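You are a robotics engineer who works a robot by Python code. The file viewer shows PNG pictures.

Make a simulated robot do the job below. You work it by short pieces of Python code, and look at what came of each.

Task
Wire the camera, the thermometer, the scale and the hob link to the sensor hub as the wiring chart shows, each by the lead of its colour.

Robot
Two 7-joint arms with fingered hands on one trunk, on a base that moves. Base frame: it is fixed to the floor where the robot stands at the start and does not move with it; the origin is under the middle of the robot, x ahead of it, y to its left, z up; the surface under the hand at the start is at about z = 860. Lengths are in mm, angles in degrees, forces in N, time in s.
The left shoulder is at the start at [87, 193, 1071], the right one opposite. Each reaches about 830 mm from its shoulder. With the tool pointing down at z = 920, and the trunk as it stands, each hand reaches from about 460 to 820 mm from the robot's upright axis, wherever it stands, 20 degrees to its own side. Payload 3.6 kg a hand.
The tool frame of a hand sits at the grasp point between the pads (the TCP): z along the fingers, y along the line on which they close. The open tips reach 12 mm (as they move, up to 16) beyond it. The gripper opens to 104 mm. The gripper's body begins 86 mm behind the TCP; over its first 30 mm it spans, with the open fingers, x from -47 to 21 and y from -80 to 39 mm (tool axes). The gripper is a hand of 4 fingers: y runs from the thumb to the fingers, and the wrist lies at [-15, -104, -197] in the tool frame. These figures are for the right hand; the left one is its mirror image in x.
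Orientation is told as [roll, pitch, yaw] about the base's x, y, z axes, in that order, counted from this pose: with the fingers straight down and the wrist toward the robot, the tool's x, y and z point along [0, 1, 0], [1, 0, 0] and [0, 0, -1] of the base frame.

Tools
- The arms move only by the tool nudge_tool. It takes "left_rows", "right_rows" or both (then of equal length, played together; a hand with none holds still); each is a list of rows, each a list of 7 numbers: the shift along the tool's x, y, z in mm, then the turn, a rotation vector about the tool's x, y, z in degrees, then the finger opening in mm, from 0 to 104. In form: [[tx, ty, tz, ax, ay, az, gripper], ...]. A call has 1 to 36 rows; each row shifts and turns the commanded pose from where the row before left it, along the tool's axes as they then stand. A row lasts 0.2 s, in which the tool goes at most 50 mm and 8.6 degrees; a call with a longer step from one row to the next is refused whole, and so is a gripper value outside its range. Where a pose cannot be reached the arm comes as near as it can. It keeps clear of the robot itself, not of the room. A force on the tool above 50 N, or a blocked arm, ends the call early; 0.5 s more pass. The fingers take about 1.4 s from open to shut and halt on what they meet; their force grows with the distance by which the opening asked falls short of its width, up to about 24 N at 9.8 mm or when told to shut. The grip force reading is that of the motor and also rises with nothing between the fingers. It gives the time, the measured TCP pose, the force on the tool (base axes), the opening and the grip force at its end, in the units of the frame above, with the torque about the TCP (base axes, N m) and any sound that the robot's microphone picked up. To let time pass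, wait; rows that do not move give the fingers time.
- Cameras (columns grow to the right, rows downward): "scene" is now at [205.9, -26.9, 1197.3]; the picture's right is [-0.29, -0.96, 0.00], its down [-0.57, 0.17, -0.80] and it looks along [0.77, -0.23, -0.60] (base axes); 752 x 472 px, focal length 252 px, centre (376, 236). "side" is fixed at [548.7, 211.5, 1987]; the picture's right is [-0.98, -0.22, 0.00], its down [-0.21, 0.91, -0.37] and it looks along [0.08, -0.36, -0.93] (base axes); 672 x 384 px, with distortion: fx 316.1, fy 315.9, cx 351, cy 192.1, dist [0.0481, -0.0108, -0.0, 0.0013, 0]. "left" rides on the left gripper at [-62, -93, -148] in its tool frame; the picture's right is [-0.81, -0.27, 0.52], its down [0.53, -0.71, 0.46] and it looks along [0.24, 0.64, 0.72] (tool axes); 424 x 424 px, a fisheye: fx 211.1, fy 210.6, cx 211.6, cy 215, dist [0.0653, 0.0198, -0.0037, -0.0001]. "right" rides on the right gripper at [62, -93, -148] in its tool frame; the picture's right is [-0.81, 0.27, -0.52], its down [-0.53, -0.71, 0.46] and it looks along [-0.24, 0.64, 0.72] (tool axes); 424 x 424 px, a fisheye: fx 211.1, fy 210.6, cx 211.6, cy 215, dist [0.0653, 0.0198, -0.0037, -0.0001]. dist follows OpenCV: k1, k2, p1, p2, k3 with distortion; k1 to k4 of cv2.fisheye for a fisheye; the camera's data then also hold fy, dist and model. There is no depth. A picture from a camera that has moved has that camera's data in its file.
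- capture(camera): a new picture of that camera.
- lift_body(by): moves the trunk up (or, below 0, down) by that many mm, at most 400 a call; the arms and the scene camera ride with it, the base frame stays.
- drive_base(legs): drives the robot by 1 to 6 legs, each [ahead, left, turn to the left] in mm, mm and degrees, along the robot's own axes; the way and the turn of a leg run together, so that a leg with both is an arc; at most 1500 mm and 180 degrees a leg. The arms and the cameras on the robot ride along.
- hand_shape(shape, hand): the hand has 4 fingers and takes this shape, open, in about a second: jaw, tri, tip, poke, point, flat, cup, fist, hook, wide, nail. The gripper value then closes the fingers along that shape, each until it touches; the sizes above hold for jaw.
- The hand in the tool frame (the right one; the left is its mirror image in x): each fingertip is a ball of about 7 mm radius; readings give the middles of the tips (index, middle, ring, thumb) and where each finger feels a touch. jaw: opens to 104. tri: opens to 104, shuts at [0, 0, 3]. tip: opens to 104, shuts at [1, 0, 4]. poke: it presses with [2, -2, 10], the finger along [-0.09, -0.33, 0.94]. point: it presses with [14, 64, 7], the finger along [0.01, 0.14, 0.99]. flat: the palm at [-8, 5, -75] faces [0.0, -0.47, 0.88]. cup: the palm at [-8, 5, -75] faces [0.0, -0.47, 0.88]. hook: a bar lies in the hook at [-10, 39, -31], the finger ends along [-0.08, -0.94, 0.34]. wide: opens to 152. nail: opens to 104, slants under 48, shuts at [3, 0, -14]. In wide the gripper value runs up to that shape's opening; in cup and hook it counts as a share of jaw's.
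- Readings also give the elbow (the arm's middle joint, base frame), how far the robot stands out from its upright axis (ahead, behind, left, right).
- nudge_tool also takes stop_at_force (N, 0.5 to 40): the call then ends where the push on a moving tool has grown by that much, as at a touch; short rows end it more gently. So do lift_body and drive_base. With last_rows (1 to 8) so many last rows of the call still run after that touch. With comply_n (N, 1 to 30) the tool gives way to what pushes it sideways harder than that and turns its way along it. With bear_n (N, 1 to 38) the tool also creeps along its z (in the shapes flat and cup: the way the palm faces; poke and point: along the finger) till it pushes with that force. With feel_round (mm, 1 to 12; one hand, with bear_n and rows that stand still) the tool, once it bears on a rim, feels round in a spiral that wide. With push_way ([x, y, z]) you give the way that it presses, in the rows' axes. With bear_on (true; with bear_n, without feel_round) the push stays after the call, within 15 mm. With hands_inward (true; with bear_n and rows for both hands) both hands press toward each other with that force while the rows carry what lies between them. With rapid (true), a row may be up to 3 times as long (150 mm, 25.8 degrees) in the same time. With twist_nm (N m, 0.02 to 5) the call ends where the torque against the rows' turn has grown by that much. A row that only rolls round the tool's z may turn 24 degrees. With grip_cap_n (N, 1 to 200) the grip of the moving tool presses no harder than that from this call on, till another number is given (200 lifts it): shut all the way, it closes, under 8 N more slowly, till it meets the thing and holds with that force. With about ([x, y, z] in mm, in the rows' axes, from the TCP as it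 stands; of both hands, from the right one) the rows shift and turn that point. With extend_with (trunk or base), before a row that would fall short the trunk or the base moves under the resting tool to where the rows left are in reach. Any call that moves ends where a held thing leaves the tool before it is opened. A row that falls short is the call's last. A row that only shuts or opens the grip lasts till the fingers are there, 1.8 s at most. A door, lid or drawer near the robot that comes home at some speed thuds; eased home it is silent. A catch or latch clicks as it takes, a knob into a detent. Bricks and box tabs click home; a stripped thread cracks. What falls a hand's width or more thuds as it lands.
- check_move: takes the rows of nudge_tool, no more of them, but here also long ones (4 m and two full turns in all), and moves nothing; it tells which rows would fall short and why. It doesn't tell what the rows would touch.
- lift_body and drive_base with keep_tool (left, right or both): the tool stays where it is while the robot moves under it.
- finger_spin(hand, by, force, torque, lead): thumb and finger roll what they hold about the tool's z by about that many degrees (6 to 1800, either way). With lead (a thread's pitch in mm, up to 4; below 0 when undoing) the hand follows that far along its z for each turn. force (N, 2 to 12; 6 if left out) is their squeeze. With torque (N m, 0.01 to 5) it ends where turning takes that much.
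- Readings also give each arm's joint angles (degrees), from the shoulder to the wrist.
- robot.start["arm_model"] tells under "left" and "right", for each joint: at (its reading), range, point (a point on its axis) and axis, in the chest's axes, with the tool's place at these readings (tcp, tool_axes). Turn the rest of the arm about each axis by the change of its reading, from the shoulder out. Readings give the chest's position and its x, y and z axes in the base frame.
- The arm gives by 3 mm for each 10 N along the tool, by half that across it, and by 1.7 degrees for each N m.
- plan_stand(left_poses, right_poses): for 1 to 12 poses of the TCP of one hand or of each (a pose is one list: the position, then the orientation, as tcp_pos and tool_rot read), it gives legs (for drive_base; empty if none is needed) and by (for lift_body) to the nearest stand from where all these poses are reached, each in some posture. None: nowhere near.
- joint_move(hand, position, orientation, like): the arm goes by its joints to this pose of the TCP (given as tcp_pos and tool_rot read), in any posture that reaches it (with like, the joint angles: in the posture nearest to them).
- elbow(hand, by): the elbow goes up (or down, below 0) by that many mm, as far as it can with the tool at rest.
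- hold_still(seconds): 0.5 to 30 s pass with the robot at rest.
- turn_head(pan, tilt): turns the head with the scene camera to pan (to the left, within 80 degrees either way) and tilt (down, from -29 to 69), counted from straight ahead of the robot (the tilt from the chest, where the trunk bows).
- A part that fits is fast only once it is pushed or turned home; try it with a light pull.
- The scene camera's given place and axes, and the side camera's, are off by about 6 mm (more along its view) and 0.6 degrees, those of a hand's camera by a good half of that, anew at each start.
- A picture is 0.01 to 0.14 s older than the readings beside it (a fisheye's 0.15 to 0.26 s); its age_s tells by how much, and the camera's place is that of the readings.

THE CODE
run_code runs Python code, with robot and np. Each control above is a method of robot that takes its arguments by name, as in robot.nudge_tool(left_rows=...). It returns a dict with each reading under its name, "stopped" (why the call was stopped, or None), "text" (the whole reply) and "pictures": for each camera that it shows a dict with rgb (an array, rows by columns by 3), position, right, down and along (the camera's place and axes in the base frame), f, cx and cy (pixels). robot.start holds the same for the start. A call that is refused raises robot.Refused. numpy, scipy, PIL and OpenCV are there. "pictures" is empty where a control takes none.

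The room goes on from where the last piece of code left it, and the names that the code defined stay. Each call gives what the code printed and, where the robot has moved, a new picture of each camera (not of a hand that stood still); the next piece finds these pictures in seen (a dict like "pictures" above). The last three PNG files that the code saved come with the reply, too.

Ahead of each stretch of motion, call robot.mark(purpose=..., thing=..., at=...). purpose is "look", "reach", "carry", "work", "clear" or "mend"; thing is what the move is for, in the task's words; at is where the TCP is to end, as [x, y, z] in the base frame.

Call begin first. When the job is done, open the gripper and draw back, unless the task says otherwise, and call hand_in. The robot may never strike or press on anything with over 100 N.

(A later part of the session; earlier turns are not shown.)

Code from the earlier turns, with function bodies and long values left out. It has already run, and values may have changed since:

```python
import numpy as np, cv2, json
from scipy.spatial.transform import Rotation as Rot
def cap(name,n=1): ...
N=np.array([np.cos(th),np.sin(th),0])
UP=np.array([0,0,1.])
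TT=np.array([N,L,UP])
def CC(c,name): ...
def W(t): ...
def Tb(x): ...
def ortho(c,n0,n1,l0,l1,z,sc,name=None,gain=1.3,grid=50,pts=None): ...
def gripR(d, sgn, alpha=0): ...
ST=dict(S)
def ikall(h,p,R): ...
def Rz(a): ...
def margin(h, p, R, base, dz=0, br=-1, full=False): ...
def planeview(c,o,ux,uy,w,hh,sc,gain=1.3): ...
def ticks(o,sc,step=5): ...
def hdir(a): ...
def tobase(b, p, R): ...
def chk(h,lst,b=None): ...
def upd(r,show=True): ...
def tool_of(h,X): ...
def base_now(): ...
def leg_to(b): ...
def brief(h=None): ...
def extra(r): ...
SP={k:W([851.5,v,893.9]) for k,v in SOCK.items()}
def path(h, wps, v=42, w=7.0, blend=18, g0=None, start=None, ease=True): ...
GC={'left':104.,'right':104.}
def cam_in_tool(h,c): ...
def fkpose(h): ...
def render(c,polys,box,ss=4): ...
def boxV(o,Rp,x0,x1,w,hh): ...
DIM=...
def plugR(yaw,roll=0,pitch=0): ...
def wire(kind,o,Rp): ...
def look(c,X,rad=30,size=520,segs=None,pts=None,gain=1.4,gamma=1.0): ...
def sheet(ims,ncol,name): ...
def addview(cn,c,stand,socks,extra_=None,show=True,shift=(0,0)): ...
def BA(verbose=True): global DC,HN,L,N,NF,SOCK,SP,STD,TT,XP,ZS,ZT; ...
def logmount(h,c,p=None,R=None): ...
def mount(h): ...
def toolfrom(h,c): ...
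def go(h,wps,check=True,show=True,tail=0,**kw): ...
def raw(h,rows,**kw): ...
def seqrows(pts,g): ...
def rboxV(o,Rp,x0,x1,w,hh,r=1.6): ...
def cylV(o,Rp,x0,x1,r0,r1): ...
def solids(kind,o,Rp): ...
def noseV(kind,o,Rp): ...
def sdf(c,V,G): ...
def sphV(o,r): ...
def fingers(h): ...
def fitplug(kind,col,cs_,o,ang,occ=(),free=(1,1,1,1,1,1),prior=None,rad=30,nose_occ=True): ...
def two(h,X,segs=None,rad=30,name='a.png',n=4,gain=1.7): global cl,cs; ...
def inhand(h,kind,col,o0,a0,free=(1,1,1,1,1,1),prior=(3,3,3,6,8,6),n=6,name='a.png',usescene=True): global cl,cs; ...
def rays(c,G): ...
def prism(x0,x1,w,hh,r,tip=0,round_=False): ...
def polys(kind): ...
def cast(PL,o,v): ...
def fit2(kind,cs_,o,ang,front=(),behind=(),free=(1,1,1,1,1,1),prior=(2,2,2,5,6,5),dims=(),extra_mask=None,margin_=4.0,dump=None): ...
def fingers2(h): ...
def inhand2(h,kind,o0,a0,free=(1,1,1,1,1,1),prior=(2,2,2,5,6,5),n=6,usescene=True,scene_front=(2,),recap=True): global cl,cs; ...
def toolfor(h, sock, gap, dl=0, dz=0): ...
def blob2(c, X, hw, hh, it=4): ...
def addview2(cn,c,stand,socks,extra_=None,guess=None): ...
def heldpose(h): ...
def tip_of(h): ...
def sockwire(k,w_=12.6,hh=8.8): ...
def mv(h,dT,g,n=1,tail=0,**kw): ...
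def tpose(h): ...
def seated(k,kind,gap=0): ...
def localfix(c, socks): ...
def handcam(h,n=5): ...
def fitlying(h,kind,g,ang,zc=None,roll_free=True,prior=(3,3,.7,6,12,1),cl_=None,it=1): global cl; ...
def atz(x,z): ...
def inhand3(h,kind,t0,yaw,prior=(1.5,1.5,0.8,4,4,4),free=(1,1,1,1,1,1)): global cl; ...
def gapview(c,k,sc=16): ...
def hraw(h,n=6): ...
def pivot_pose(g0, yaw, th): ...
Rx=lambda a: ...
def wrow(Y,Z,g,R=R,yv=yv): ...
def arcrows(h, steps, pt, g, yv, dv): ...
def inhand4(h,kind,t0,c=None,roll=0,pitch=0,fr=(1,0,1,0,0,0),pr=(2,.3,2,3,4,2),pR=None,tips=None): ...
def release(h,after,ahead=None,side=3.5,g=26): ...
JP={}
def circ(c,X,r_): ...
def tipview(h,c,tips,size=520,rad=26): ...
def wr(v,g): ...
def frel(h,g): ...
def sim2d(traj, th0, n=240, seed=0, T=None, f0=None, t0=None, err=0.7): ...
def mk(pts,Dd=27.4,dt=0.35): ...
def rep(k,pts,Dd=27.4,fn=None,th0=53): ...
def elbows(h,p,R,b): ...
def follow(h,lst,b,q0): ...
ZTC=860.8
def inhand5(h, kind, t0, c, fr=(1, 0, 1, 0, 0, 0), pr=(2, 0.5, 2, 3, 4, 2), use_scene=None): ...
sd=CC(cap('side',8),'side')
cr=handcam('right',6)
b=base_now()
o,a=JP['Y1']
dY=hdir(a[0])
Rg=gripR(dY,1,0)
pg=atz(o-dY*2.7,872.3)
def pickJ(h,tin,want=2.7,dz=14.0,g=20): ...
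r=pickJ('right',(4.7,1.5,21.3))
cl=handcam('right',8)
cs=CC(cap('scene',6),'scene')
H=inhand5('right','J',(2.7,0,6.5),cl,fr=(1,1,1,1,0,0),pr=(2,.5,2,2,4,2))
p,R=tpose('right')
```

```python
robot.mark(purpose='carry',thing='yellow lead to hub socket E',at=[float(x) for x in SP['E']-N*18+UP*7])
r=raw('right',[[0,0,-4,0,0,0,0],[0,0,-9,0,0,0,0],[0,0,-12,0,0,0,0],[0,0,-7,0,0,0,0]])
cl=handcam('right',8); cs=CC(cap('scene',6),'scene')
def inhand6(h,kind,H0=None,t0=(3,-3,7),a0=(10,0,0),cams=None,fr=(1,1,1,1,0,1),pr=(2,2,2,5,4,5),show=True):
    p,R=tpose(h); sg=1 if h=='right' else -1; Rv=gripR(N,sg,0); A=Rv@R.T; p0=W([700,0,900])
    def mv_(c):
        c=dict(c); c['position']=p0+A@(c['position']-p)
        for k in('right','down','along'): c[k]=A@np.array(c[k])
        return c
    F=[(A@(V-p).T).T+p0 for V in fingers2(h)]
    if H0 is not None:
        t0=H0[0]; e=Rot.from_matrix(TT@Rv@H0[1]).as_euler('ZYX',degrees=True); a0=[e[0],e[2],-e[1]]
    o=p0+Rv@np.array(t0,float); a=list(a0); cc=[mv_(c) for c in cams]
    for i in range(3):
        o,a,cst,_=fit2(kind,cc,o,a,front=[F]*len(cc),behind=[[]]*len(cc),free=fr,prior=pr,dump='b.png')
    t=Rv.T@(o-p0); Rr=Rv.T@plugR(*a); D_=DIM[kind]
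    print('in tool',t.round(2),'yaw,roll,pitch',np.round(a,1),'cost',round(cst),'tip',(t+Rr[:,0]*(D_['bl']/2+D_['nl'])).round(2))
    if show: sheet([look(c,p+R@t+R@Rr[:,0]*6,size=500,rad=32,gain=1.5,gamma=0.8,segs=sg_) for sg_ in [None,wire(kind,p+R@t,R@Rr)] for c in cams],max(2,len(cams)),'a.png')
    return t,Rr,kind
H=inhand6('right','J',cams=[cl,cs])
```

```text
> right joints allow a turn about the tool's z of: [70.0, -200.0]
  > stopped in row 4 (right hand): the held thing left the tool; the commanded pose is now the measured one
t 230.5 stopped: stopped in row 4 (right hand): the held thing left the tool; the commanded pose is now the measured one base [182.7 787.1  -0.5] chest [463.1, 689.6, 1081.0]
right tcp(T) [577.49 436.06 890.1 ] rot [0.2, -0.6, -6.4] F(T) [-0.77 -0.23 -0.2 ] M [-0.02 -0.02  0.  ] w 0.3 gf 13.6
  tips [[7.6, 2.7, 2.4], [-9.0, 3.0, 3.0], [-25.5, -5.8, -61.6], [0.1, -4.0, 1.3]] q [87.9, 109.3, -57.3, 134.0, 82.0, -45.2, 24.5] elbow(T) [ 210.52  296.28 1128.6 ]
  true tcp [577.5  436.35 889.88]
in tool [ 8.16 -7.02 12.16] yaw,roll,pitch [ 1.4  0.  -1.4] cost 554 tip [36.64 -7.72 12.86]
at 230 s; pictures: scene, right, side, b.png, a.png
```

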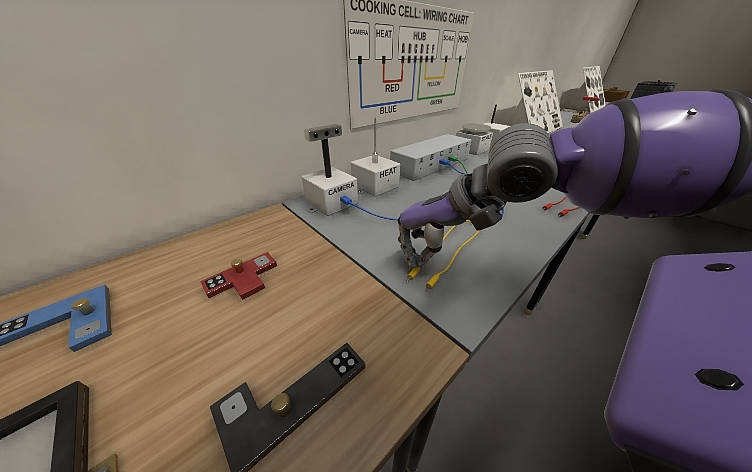

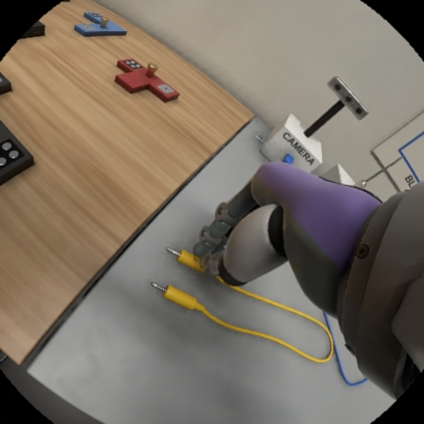

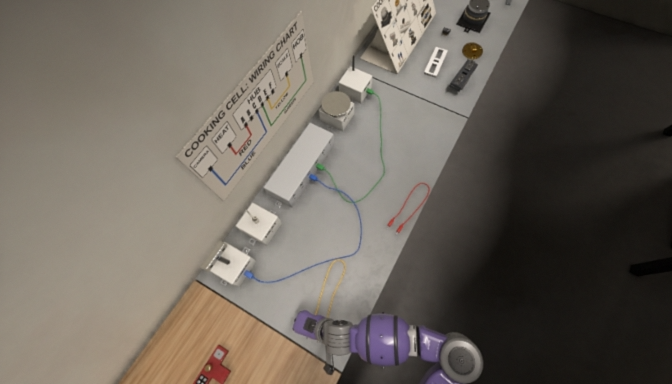

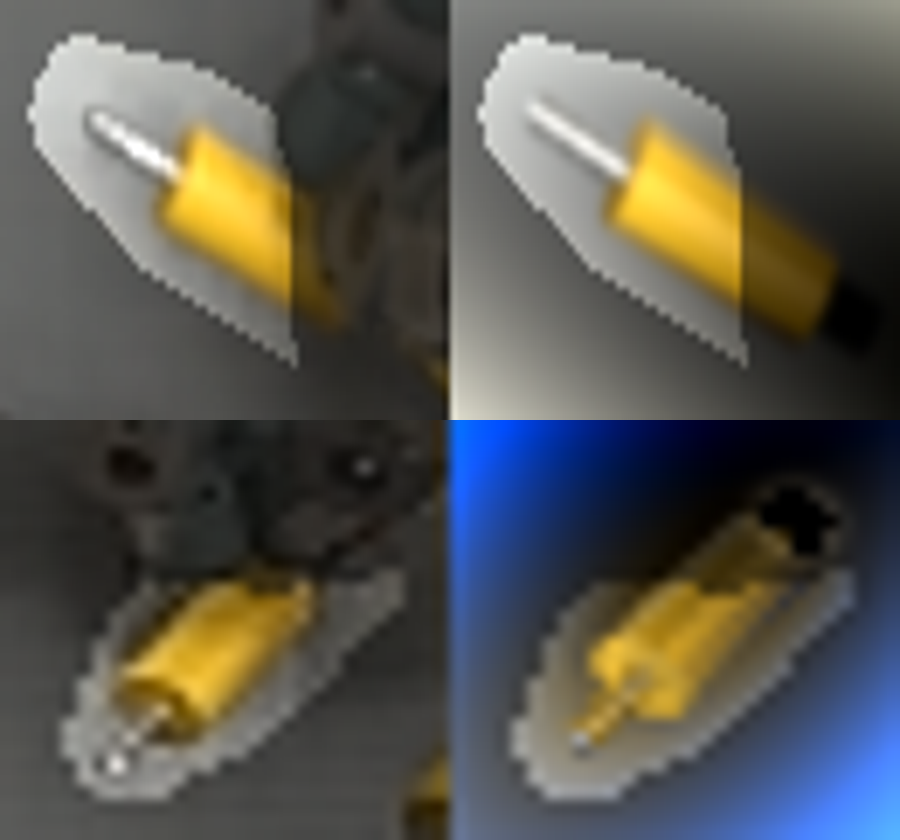

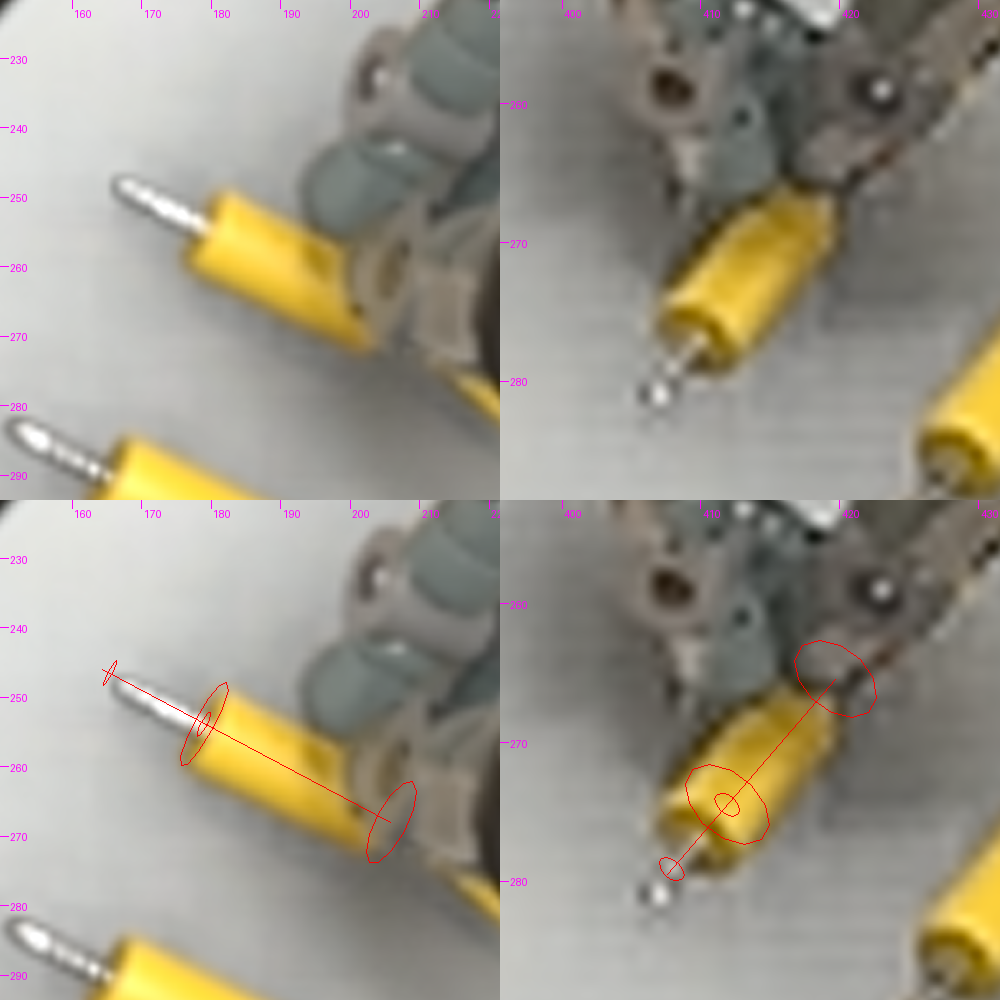

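```python
robot.mark(purpose='mend',thing='yellow lead, plug for the hub',at=[float(x) for x in atz(tpose('right')[0],862)])
r=upd(robot.nudge_tool(right_rows=[[0,0,-5,0,0,0,10],[0,0,-7,0,0,0,25]]),False)
r=upd(robot.hand_shape(shape='nail',hand='right'),False); GC['right']=104; brief('right')
cl=handcam('right',8); cs=CC(cap('scene',6),'scene'); F=fingers2('right'); p,R=tpose('right')
o2,a2_=W([575,444,866.7]),[100,0,0]
for cc in [[cl],[cl],[cl,cs],[cl]]:
    o2,a2_,cst,_=fit2('J',cc,atz(o2,866.7),a2_,free=(1,1,int(len(cc)>1),1,0,0),prior=(3,3,1,4,5,5)); print(Tb(o2),a2_,cst,'in tool',R.T@(o2-p))
two('right',o2,wire('J',o2,plugR(*a2_)),rad=36)
```

```text
t 232.3 stopped: None base [182.7 787.2  -0.5] chest [463.0, 689.7, 1081.0]
right tcp(T) [576.51 436.92 902.  ] rot [0.2, -0.7, -6.4] F(T) [-0.51  0.68 -0.1 ] M [-0.01  0.02  0.  ] w 93.8 gf 0.1
  tips [[0.5, 57.7, 2.1], [-8.9, -4.3, -45.8], [-25.4, -6.6, -55.3], [0.2, -58.5, 1.9]] q [88.5, 109.6, -55.2, 133.9, 84.6, -47.0, 23.4] elbow(T) [ 207.74  299.73 1132.8 ]
[574.99 441.33 866.7 ] [103.4   0.    0. ] 169.4057975698006 in tool [ 5.9  -1.92 35.14]
[574.99 441.33 866.7 ] [103.4   0.    0. ] 166.46184301880902 in tool [ 5.9  -1.92 35.14]
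[574.99 441.33 866.7 ] [103.4   0.    0. ] 384.9100577480581 in tool [ 5.9  -1.92 35.14]
[574.99 441.33 866.7 ] [103.4   0.    0. ] 166.4618429037245 in tool [ 5.9  -1.92 35.14]
at 240 s; pictures: scene, right, side, a.png
```

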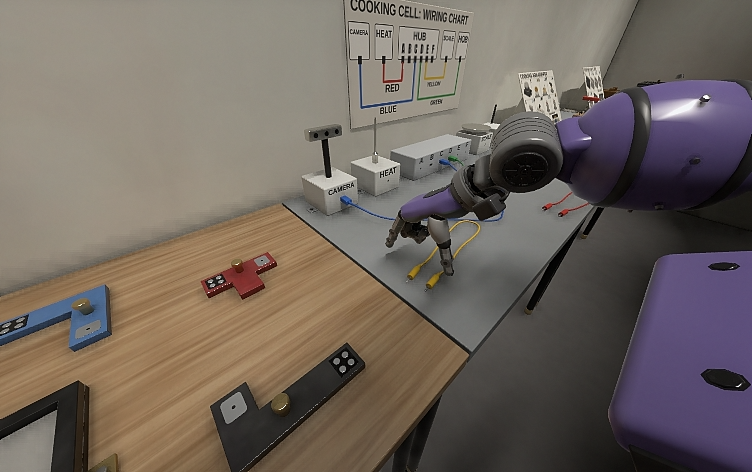

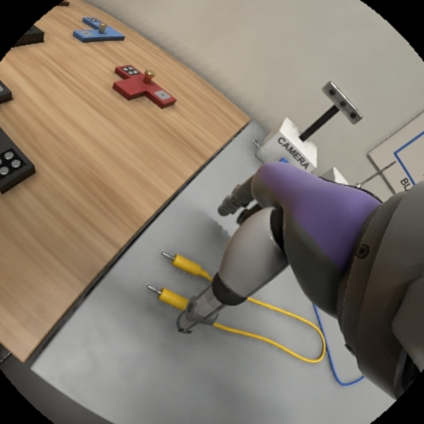

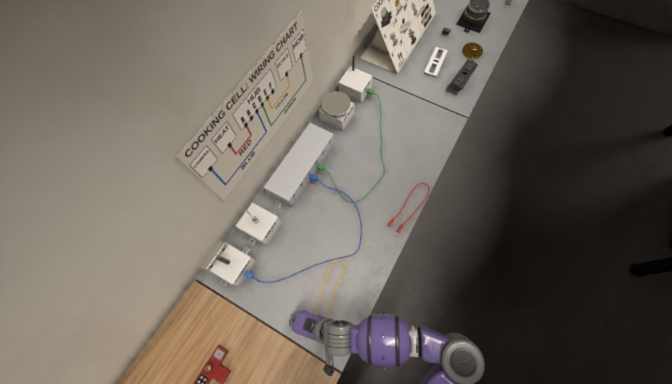

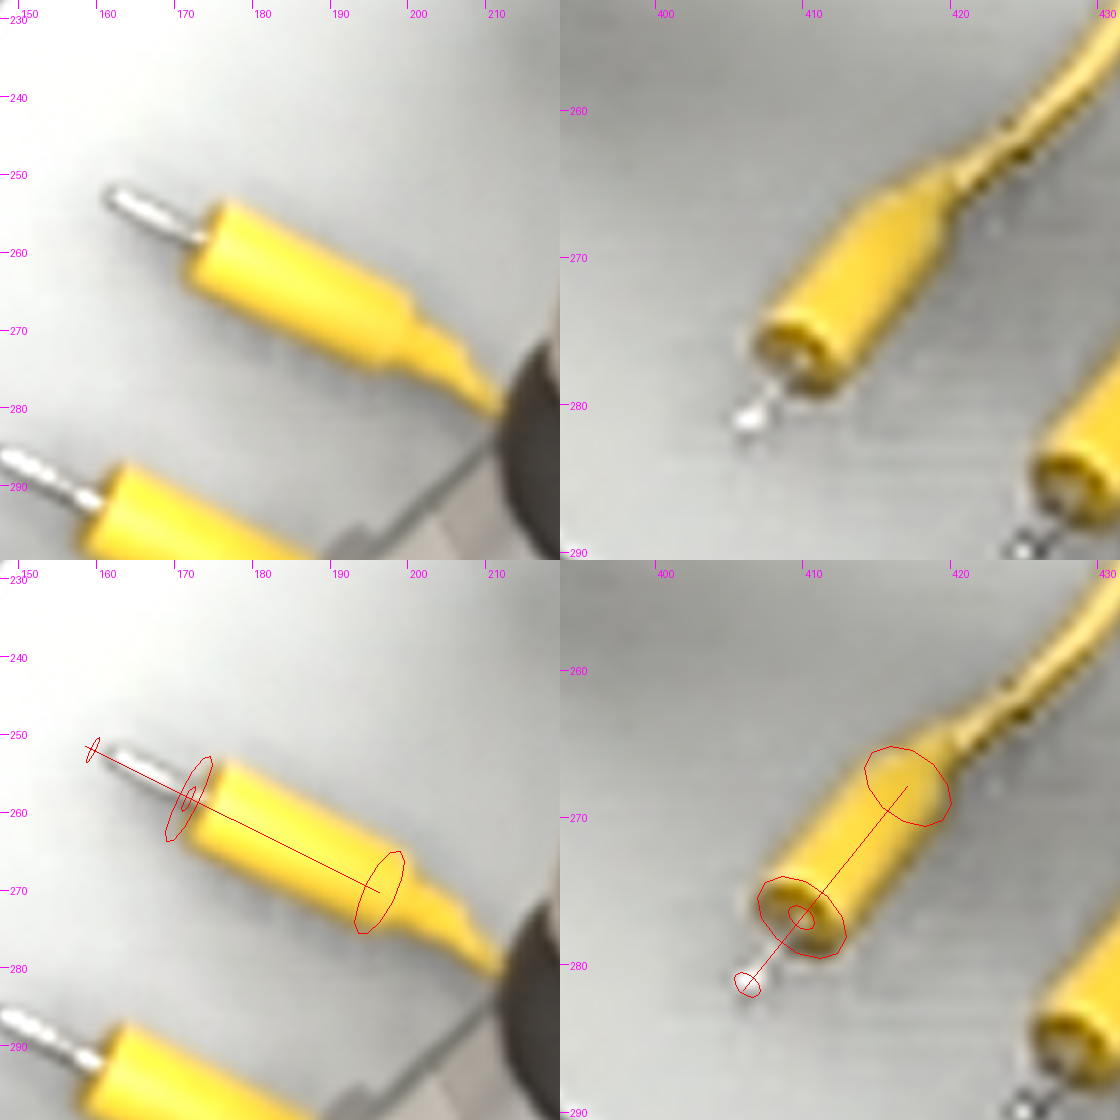

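```python
p,R=tpose('right'); dY=hdir(103.4); Rg=gripR(dY,1,0); oY=o2-dY*1.5
pg=atz(oY-dY*5.0,879)
r=go('right',[(p*0.5+pg*0.5+UP*8,Rg,40),(pg+UP*6,Rg,22),(pg,Rg,22)],v=6,tail=2,blend=3)
cl=handcam('right',8); cs=CC(cap('scene',6),'scene'); p,R=tpose('right')
T_=[p+R@np.array(ST['right_fingertips'][i]) for i in(0,3)]; print([Tb(a) for a in T_],R.T@(oY-p))
sheet([look(c,oY+UP*8,size=620,rad=42,gain=1.5,gamma=0.8,segs=sg(c)) for sg in [lambda c:None,lambda c:sum([circ(c,X,7) for X in T_],[])+wire('J',oY,plugR(103.4))] for c in [cl,cs]],2,'a.png')
```

```text
> left_mean force: [0.1, -0.27, 0.08]
  > right_mean force: [-0.03, -0.21, -0.45]
  > right joints allow a turn about the tool's z of: [80.0, -200.0]
t 244.0 stopped: None base [182.7 787.2  -0.5] chest [463.0, 689.7, 1081.0]
right tcp(T) [577.95 435.57 879.4 ] rot [0.0, 0.1, -2.8] F(T) [-0.61  0.65 -1.  ] M [0.01 0.03 0.01] w 22.0 gf 0.0
  tips [[3.3, 15.7, -15.5], [-9.4, -3.5, -47.4], [-25.1, -6.6, -56.0], [2.1, -18.6, -16.6]] q [86.6, 108.8, -58.2, 132.6, 84.4, -43.4, 18.4] elbow(T) [ 211.17  298.35 1129.7 ]
  true tcp [577.33 435.47 879.6 ] err [0.83 0.47 0.6 ] rot err [-0.03  0.05  0.2 ]
[array([591.82, 442.37, 895.08]), array([558.77, 433.15, 896.22])] [ 4.75 -0.89 12.9 ]
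at 244 s; pictures: scene, right, side, a.png
```

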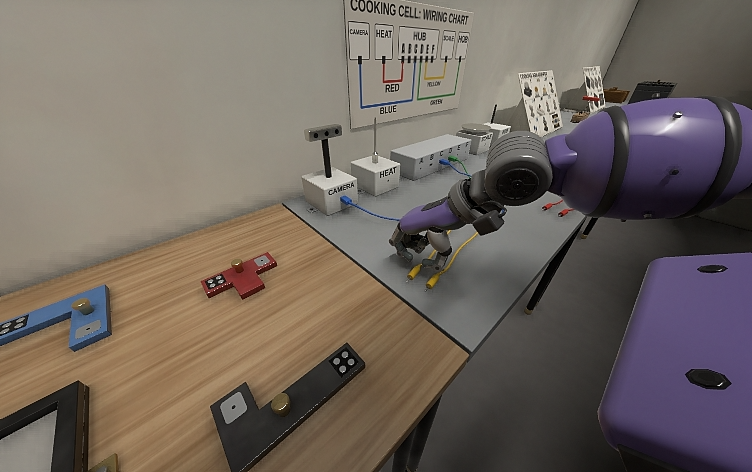

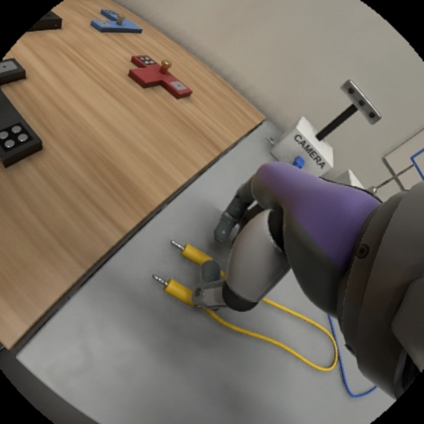

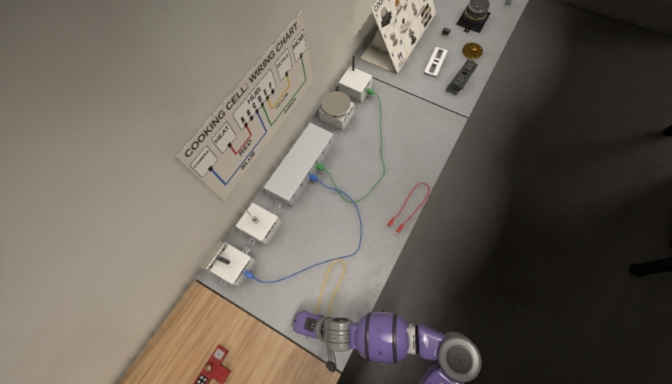

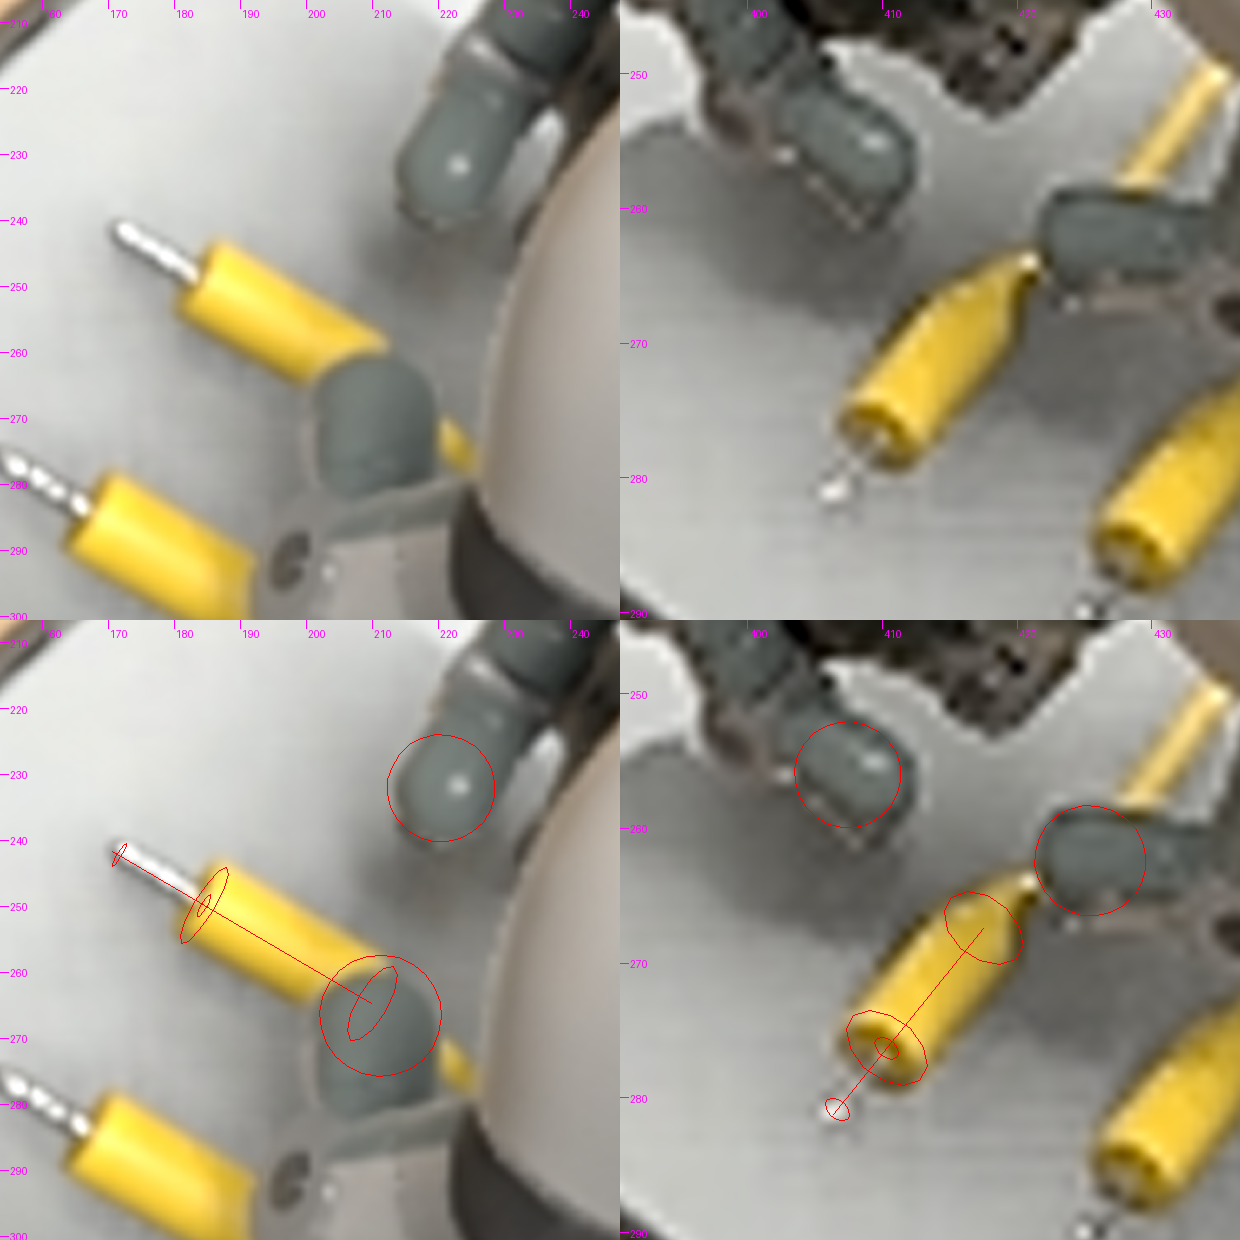

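```python
r=upd(robot.nudge_tool(right_rows=[[0,0,-6,0,0,0,26],[0,0,-9,0,0,0,34]]),False)
r=upd(robot.hand_shape(shape='tri',hand='right'),False); GC['right']=104
oY=oY+dY*0.5
Rg=gripR(dY,1,0)@Rx(3.5); pg=atz(oY-dY*0.5,873)+Rg[:,1]*0.0
p,R=tpose('right')
r=go('right',[(pg+UP*19,Rg,40),(pg+UP*16,Rg,15)],v=2,blend=1,tail=5,ease=False)
cl=handcam('right',8); cs=CC(cap('scene',6),'scene'); p,R=tpose('right'); F=fingers2('right')
T_=[p+R@np.array(ST['right_fingertips'][i]) for i in(0,1,3)]; print([Tb(a) for a in T_],R.T@(oY-p))
o3,a3_,cst,_=fit2('J',[cl],atz(oY,866.7),[103.4,0,0],front=[F],behind=[[]],free=(1,1,0,0,0,0),prior=(3,3,1,2,5,5)); print(Tb(o3),cst,'in tool',R.T@(o3-p))
sheet([look(c,oY+UP*8,size=620,rad=36,gain=1.5,gamma=0.8,segs=sg(c)) for sg in [lambda c:None,lambda c:sum([circ(c,X,7) for X in T_],[])+wire('J',o3,plugR(103.4))] for c in [cl,cs]],2,'a.png')
```

```text
> left_mean force: [-0.15, -0.07, 0.22]
  > right_mean force: [-0.13, -0.12, -0.12]
  > right joints allow a turn about the tool's z of: [70.0, -200.0]
t 248.2 stopped: None base [182.7 787.2  -0.5] chest [463.0, 689.7, 1081.0]
right tcp(T) [575.67 440.84 888.6 ] rot [0.2, 3.4, -3.3] F(T) [-0.53 -0.68 -0.6 ] M [ 0.02 -0.02  0.01] w 13.0 gf 0.0
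  tips [[8.1, 14.3, 4.0], [-9.9, 13.7, 3.8], [-24.4, -7.0, -54.9], [-0.4, -15.3, 2.9]] q [86.2, 106.5, -53.4, 132.2, 86.6, -50.7, 19.7] elbow(T) [ 220.61  290.7  1124.  ]
  true tcp [575.44 440.8  889.04] err [0.1  0.93 0.04] rot err [ 0.19 -0.11 -0.3 ]
[array([587.28, 451.88, 884.23]), array([590.79, 434.22, 884.42]), array([560.49, 436.91, 887.03])] [-0.45  0.99 22.32]
[575.46 442.04 866.7 ] 297.317496949725 in tool [ 1.15  1.61 22.29]
at 248 s; pictures: scene, right, side, a.png
```

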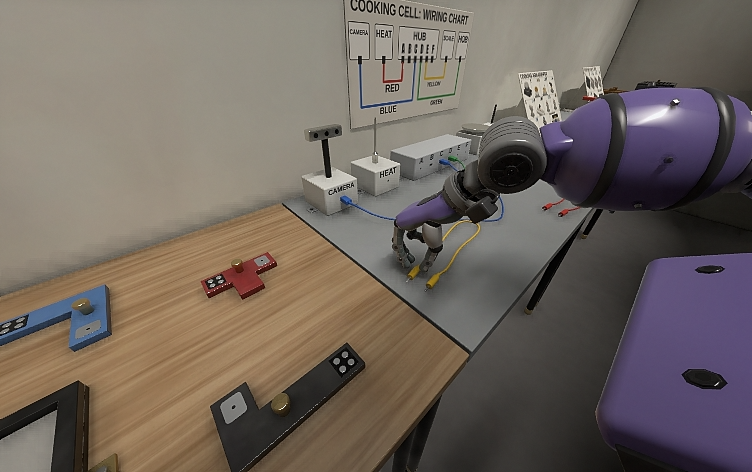

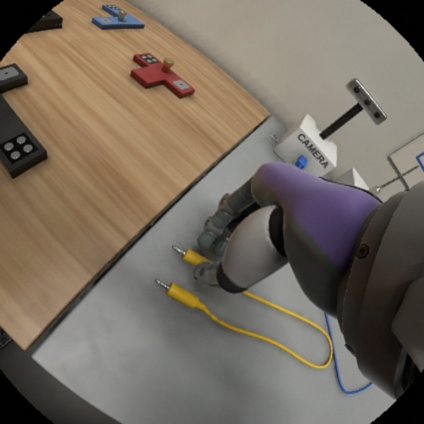

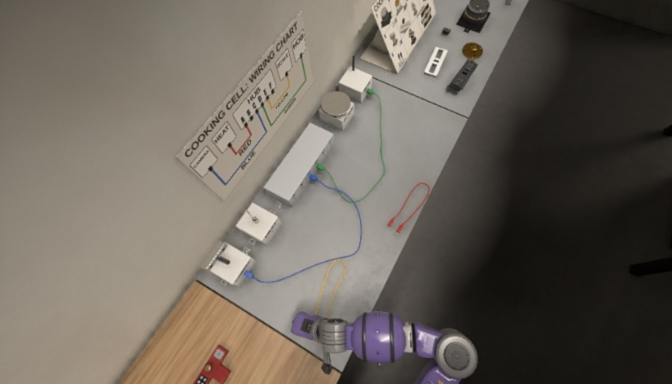

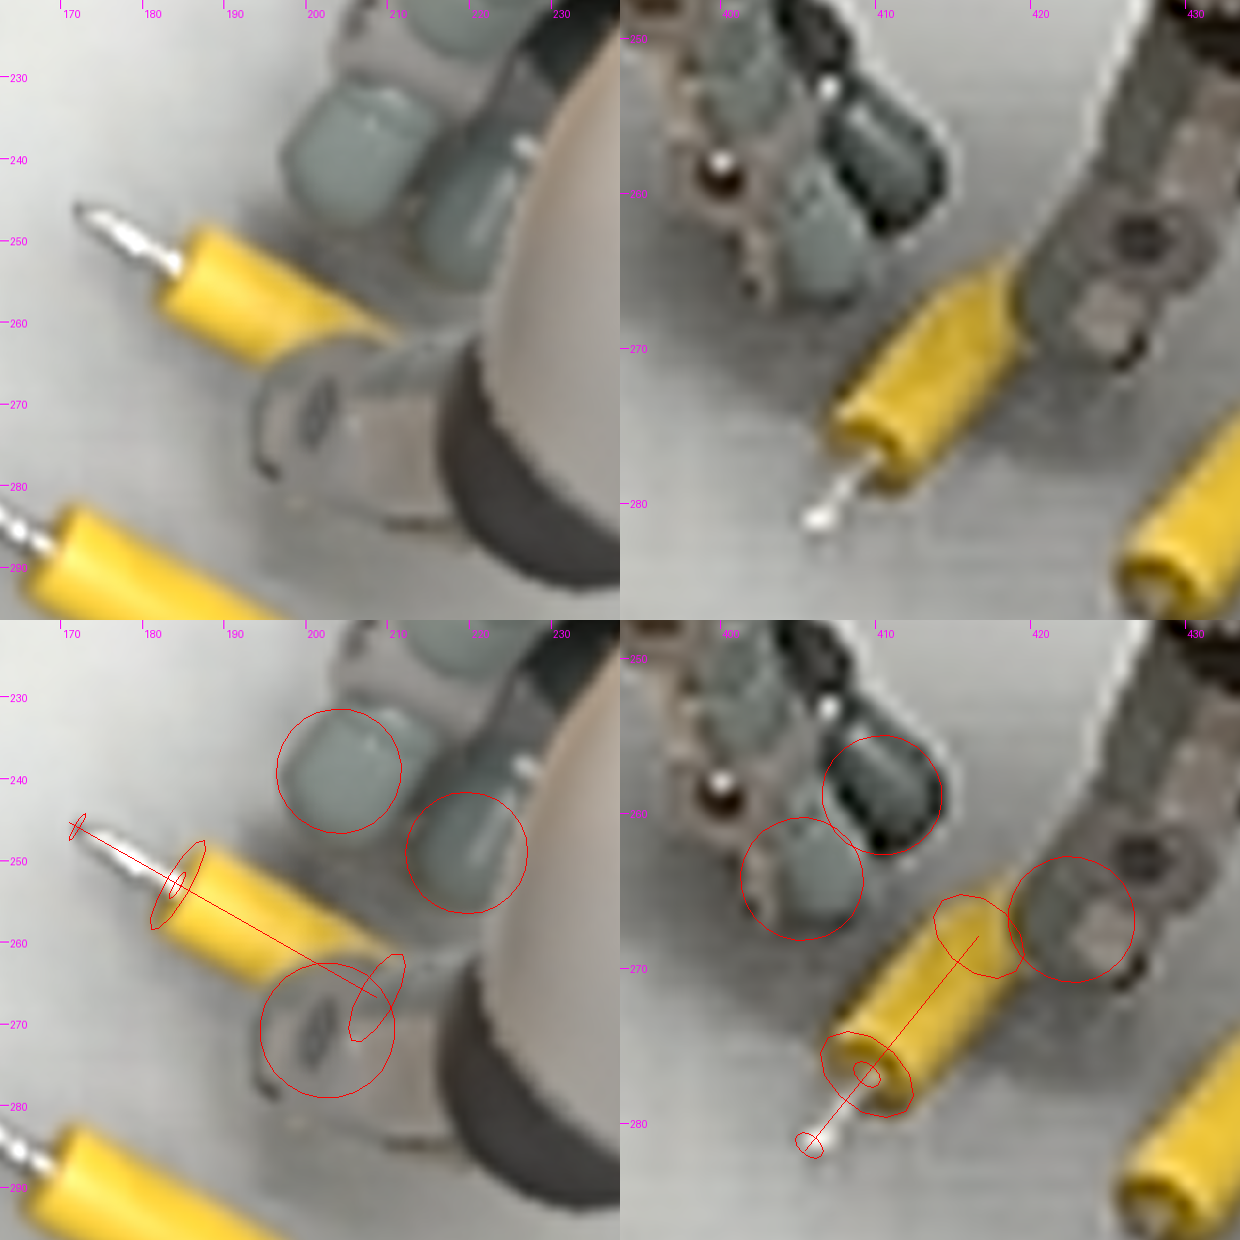

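```python
p,R=tpose('right'); dn=[float(x) for x in R.T@-UP]; yv=np.cross(UP,dY)*-1
def wr(v,g): return [float(x) for x in R.T@v]+[0,0,0,g]
upd(robot.nudge_tool(right_rows=[wr(dY*0.6+yv*0.3-UP*4,15),wr(dY*0.4-UP*6,15),wr(-UP*4,15),wr(-UP*1.5,15)]),False)
r=raw('right',[[0,0,0,0,0,0,15]]*5,bear_n=8,push_way=dn)
def tipsZ(h):
    p,R=tpose(h); print('tips',[Tb(p+R@np.array(ST[h+'_fingertips'][i])).round(1).tolist() for i in(0,1,3)])
tipsZ('right')
r=raw('right',[[0]*7]*2,bear_n=8,push_way=dn,grip_cap_n=8); tipsZ('right')
cl=handcam('right',8); cs=CC(cap('scene',6),'scene')
H=inhand6('right','J',t0=(0,0,5.5),a0=(0,0,0),cams=[cl,cs],fr=(1,1,1,1,0,0))
```

```text
> left_mean force: [-0.05, -0.18, -0.08]
  > right_mean force: [0.86, 0.26, 6.36]
  > right_touch: [[6.2, 14.0, 12.1], [-13.5, 12.2, 12.2], -, -]
  > right joints allow a turn about the tool's z of: [70.0, -200.0]
t 250.8 stopped: None base [182.7 787.2  -0.5] chest [462.7, 690.3, 1081.0]
right tcp(T) [575.93 441.02 872.1 ] rot [0.0, 2.8, -3.4] F(T) [0.24 0.59 9.8 ] M [ 0.07 -0.12  0.  ] w 12.0 gf 0.1
  tips [[7.6, 11.7, 3.8], [-9.9, 13.7, 3.8], [-24.4, -7.0, -54.9], [-0.4, -15.3, 2.9]] q [84.6, 106.4, -55.9, 132.6, 82.9, -47.2, 21.3] elbow(T) [ 224.74  291.19 1124.5 ]
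  true tcp [575.46 440.97 872.54]
tips [[584.9, 451.0, 868.2], [590.8, 434.4, 868.1], [560.5, 437.1, 870.4]]
  > left_mean force: [0.08, 0.07, 0.1]
  > right_mean force: [1.97, -0.34, 7.64]
  > right_touch: [[6.1, 10.3, 10.8], [-8.1, 6.2, 4.9], -, [1.7, -5.0, 4.7]]
  > right joints allow a turn about the tool's z of: [70.0, -200.0]
t 252.2 stopped: None base [182.7 787.2  -0.5] chest [463.0, 690.0, 1081.0]
right tcp(T) [575.53 439.55 874.  ] rot [0.0, 2.8, -3.3] F(T) [2.46 1.56 7.6 ] M [ 0.1  -0.13  0.02] w 5.6 gf 8.2
  tips [[8.9, 11.2, 3.8], [-7.8, 10.7, 3.6], [-25.4, -7.5, -62.1], [0.3, -10.0, 3.8]] q [84.6, 106.3, -55.8, 132.5, 82.8, -47.3, 21.3] elbow(T) [ 224.74  291.19 1124.5 ]
  true tcp [575.68 440.53 873.61]
tips [[584.4, 451.7, 869.3], [587.7, 435.3, 869.5], [565.7, 438.5, 870.3]]
in tool [ 0.76 -0.74  6.06] yaw,roll,pitch [-1.5  0.   0. ] cost 280 tip [29.25 -0.02  6.06]
at 252 s; pictures: scene, right, side, b.png, a.png
```

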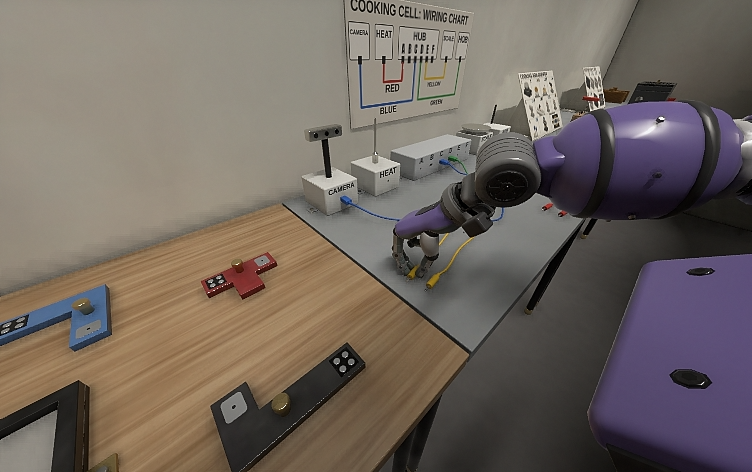

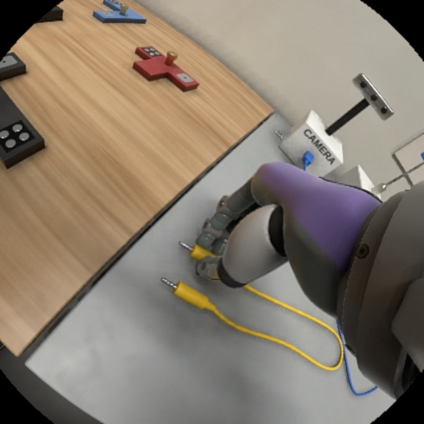

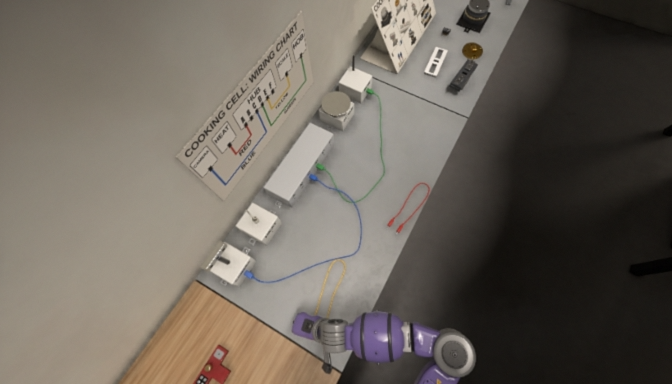

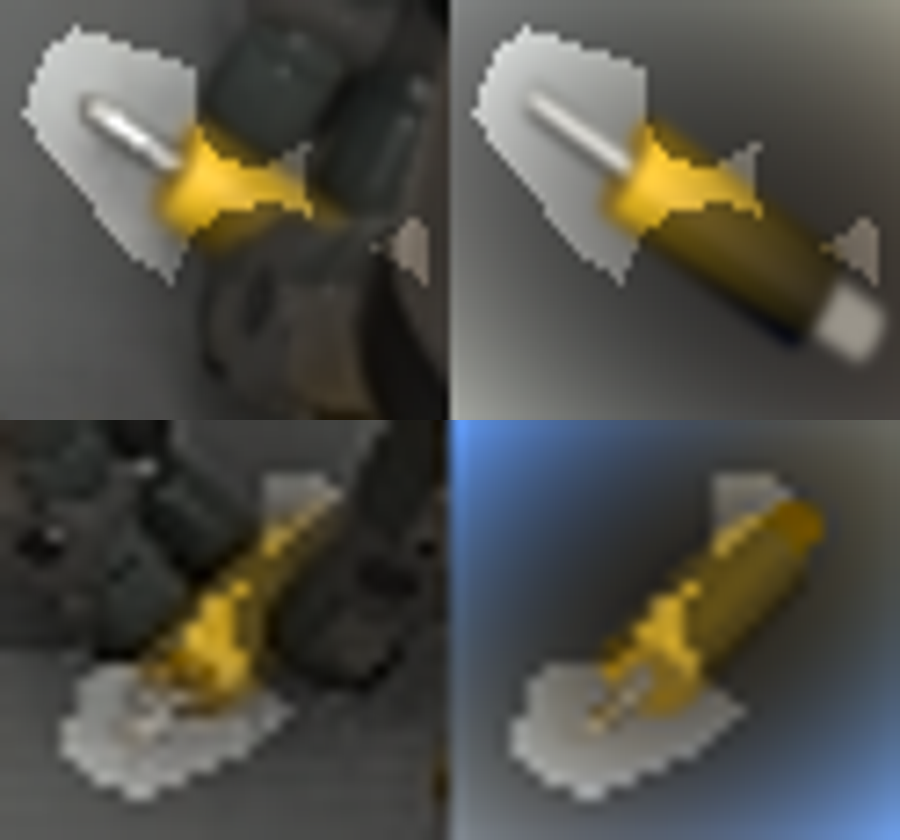

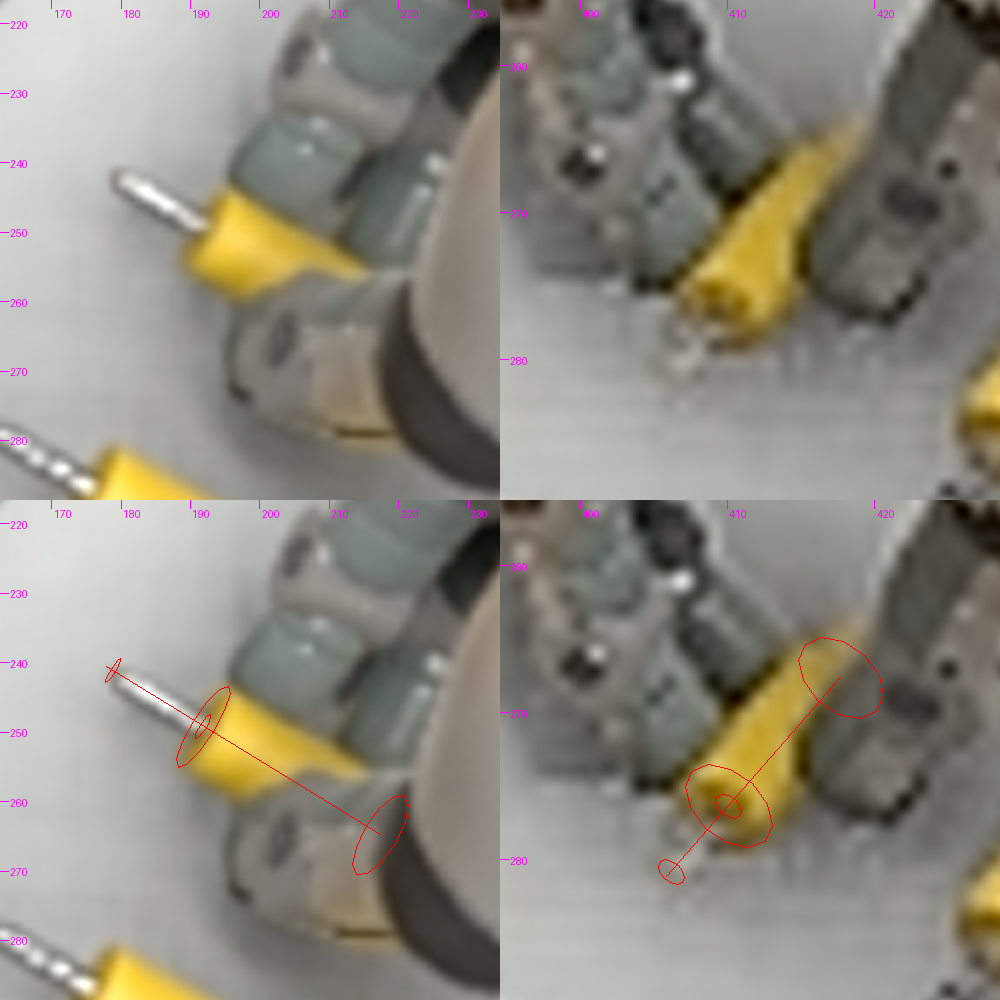

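```python
robot.mark(purpose='carry',thing='yellow lead to hub socket E',at=[float(x) for x in SP['E']-N*16+UP*6])
p,R=tpose('right')
r=raw('right',[wr(UP*a,0) for a in(4,8,8,8,6)])
cl=handcam('right',8); cs=CC(cap('scene',6),'scene')
H=inhand6('right','J',H0=H,cams=[cl,cs])
```

```text
> right_touch: [[9.1, 6.1, 5.4], [-8.0, 5.2, 5.0], -, [1.2, -5.1, 6.1]]
  > right joints allow a turn about the tool's z of: [70.0, -200.0]
t 253.6 stopped: None base [182.7 787.2  -0.5] chest [463.0, 689.7, 1081.0]
right tcp(T) [574.78 441.72 902.9 ] rot [0.2, 3.4, -3.5] F(T) [0.1  0.03 0.3 ] M [ 0.01 -0.01 -0.03] w 5.4 gf 7.4
  tips [[9.2, 10.3, 4.2], [-7.8, 10.7, 3.6], [-24.9, -4.1, -65.4], [0.3, -11.2, 2.1]] q [86.3, 106.8, -50.8, 132.1, 88.8, -52.6, 19.1] elbow(T) [ 222.07  292.48 1124.  ]
  true tcp [574.65 441.52 903.31]
in tool [ 0.49 -1.02  6.35] yaw,roll,pitch [-1.2  0.  -1.2] cost 373 tip [28.98 -0.45  6.93]
at 254 s; pictures: scene, right, side, b.png, a.png
```

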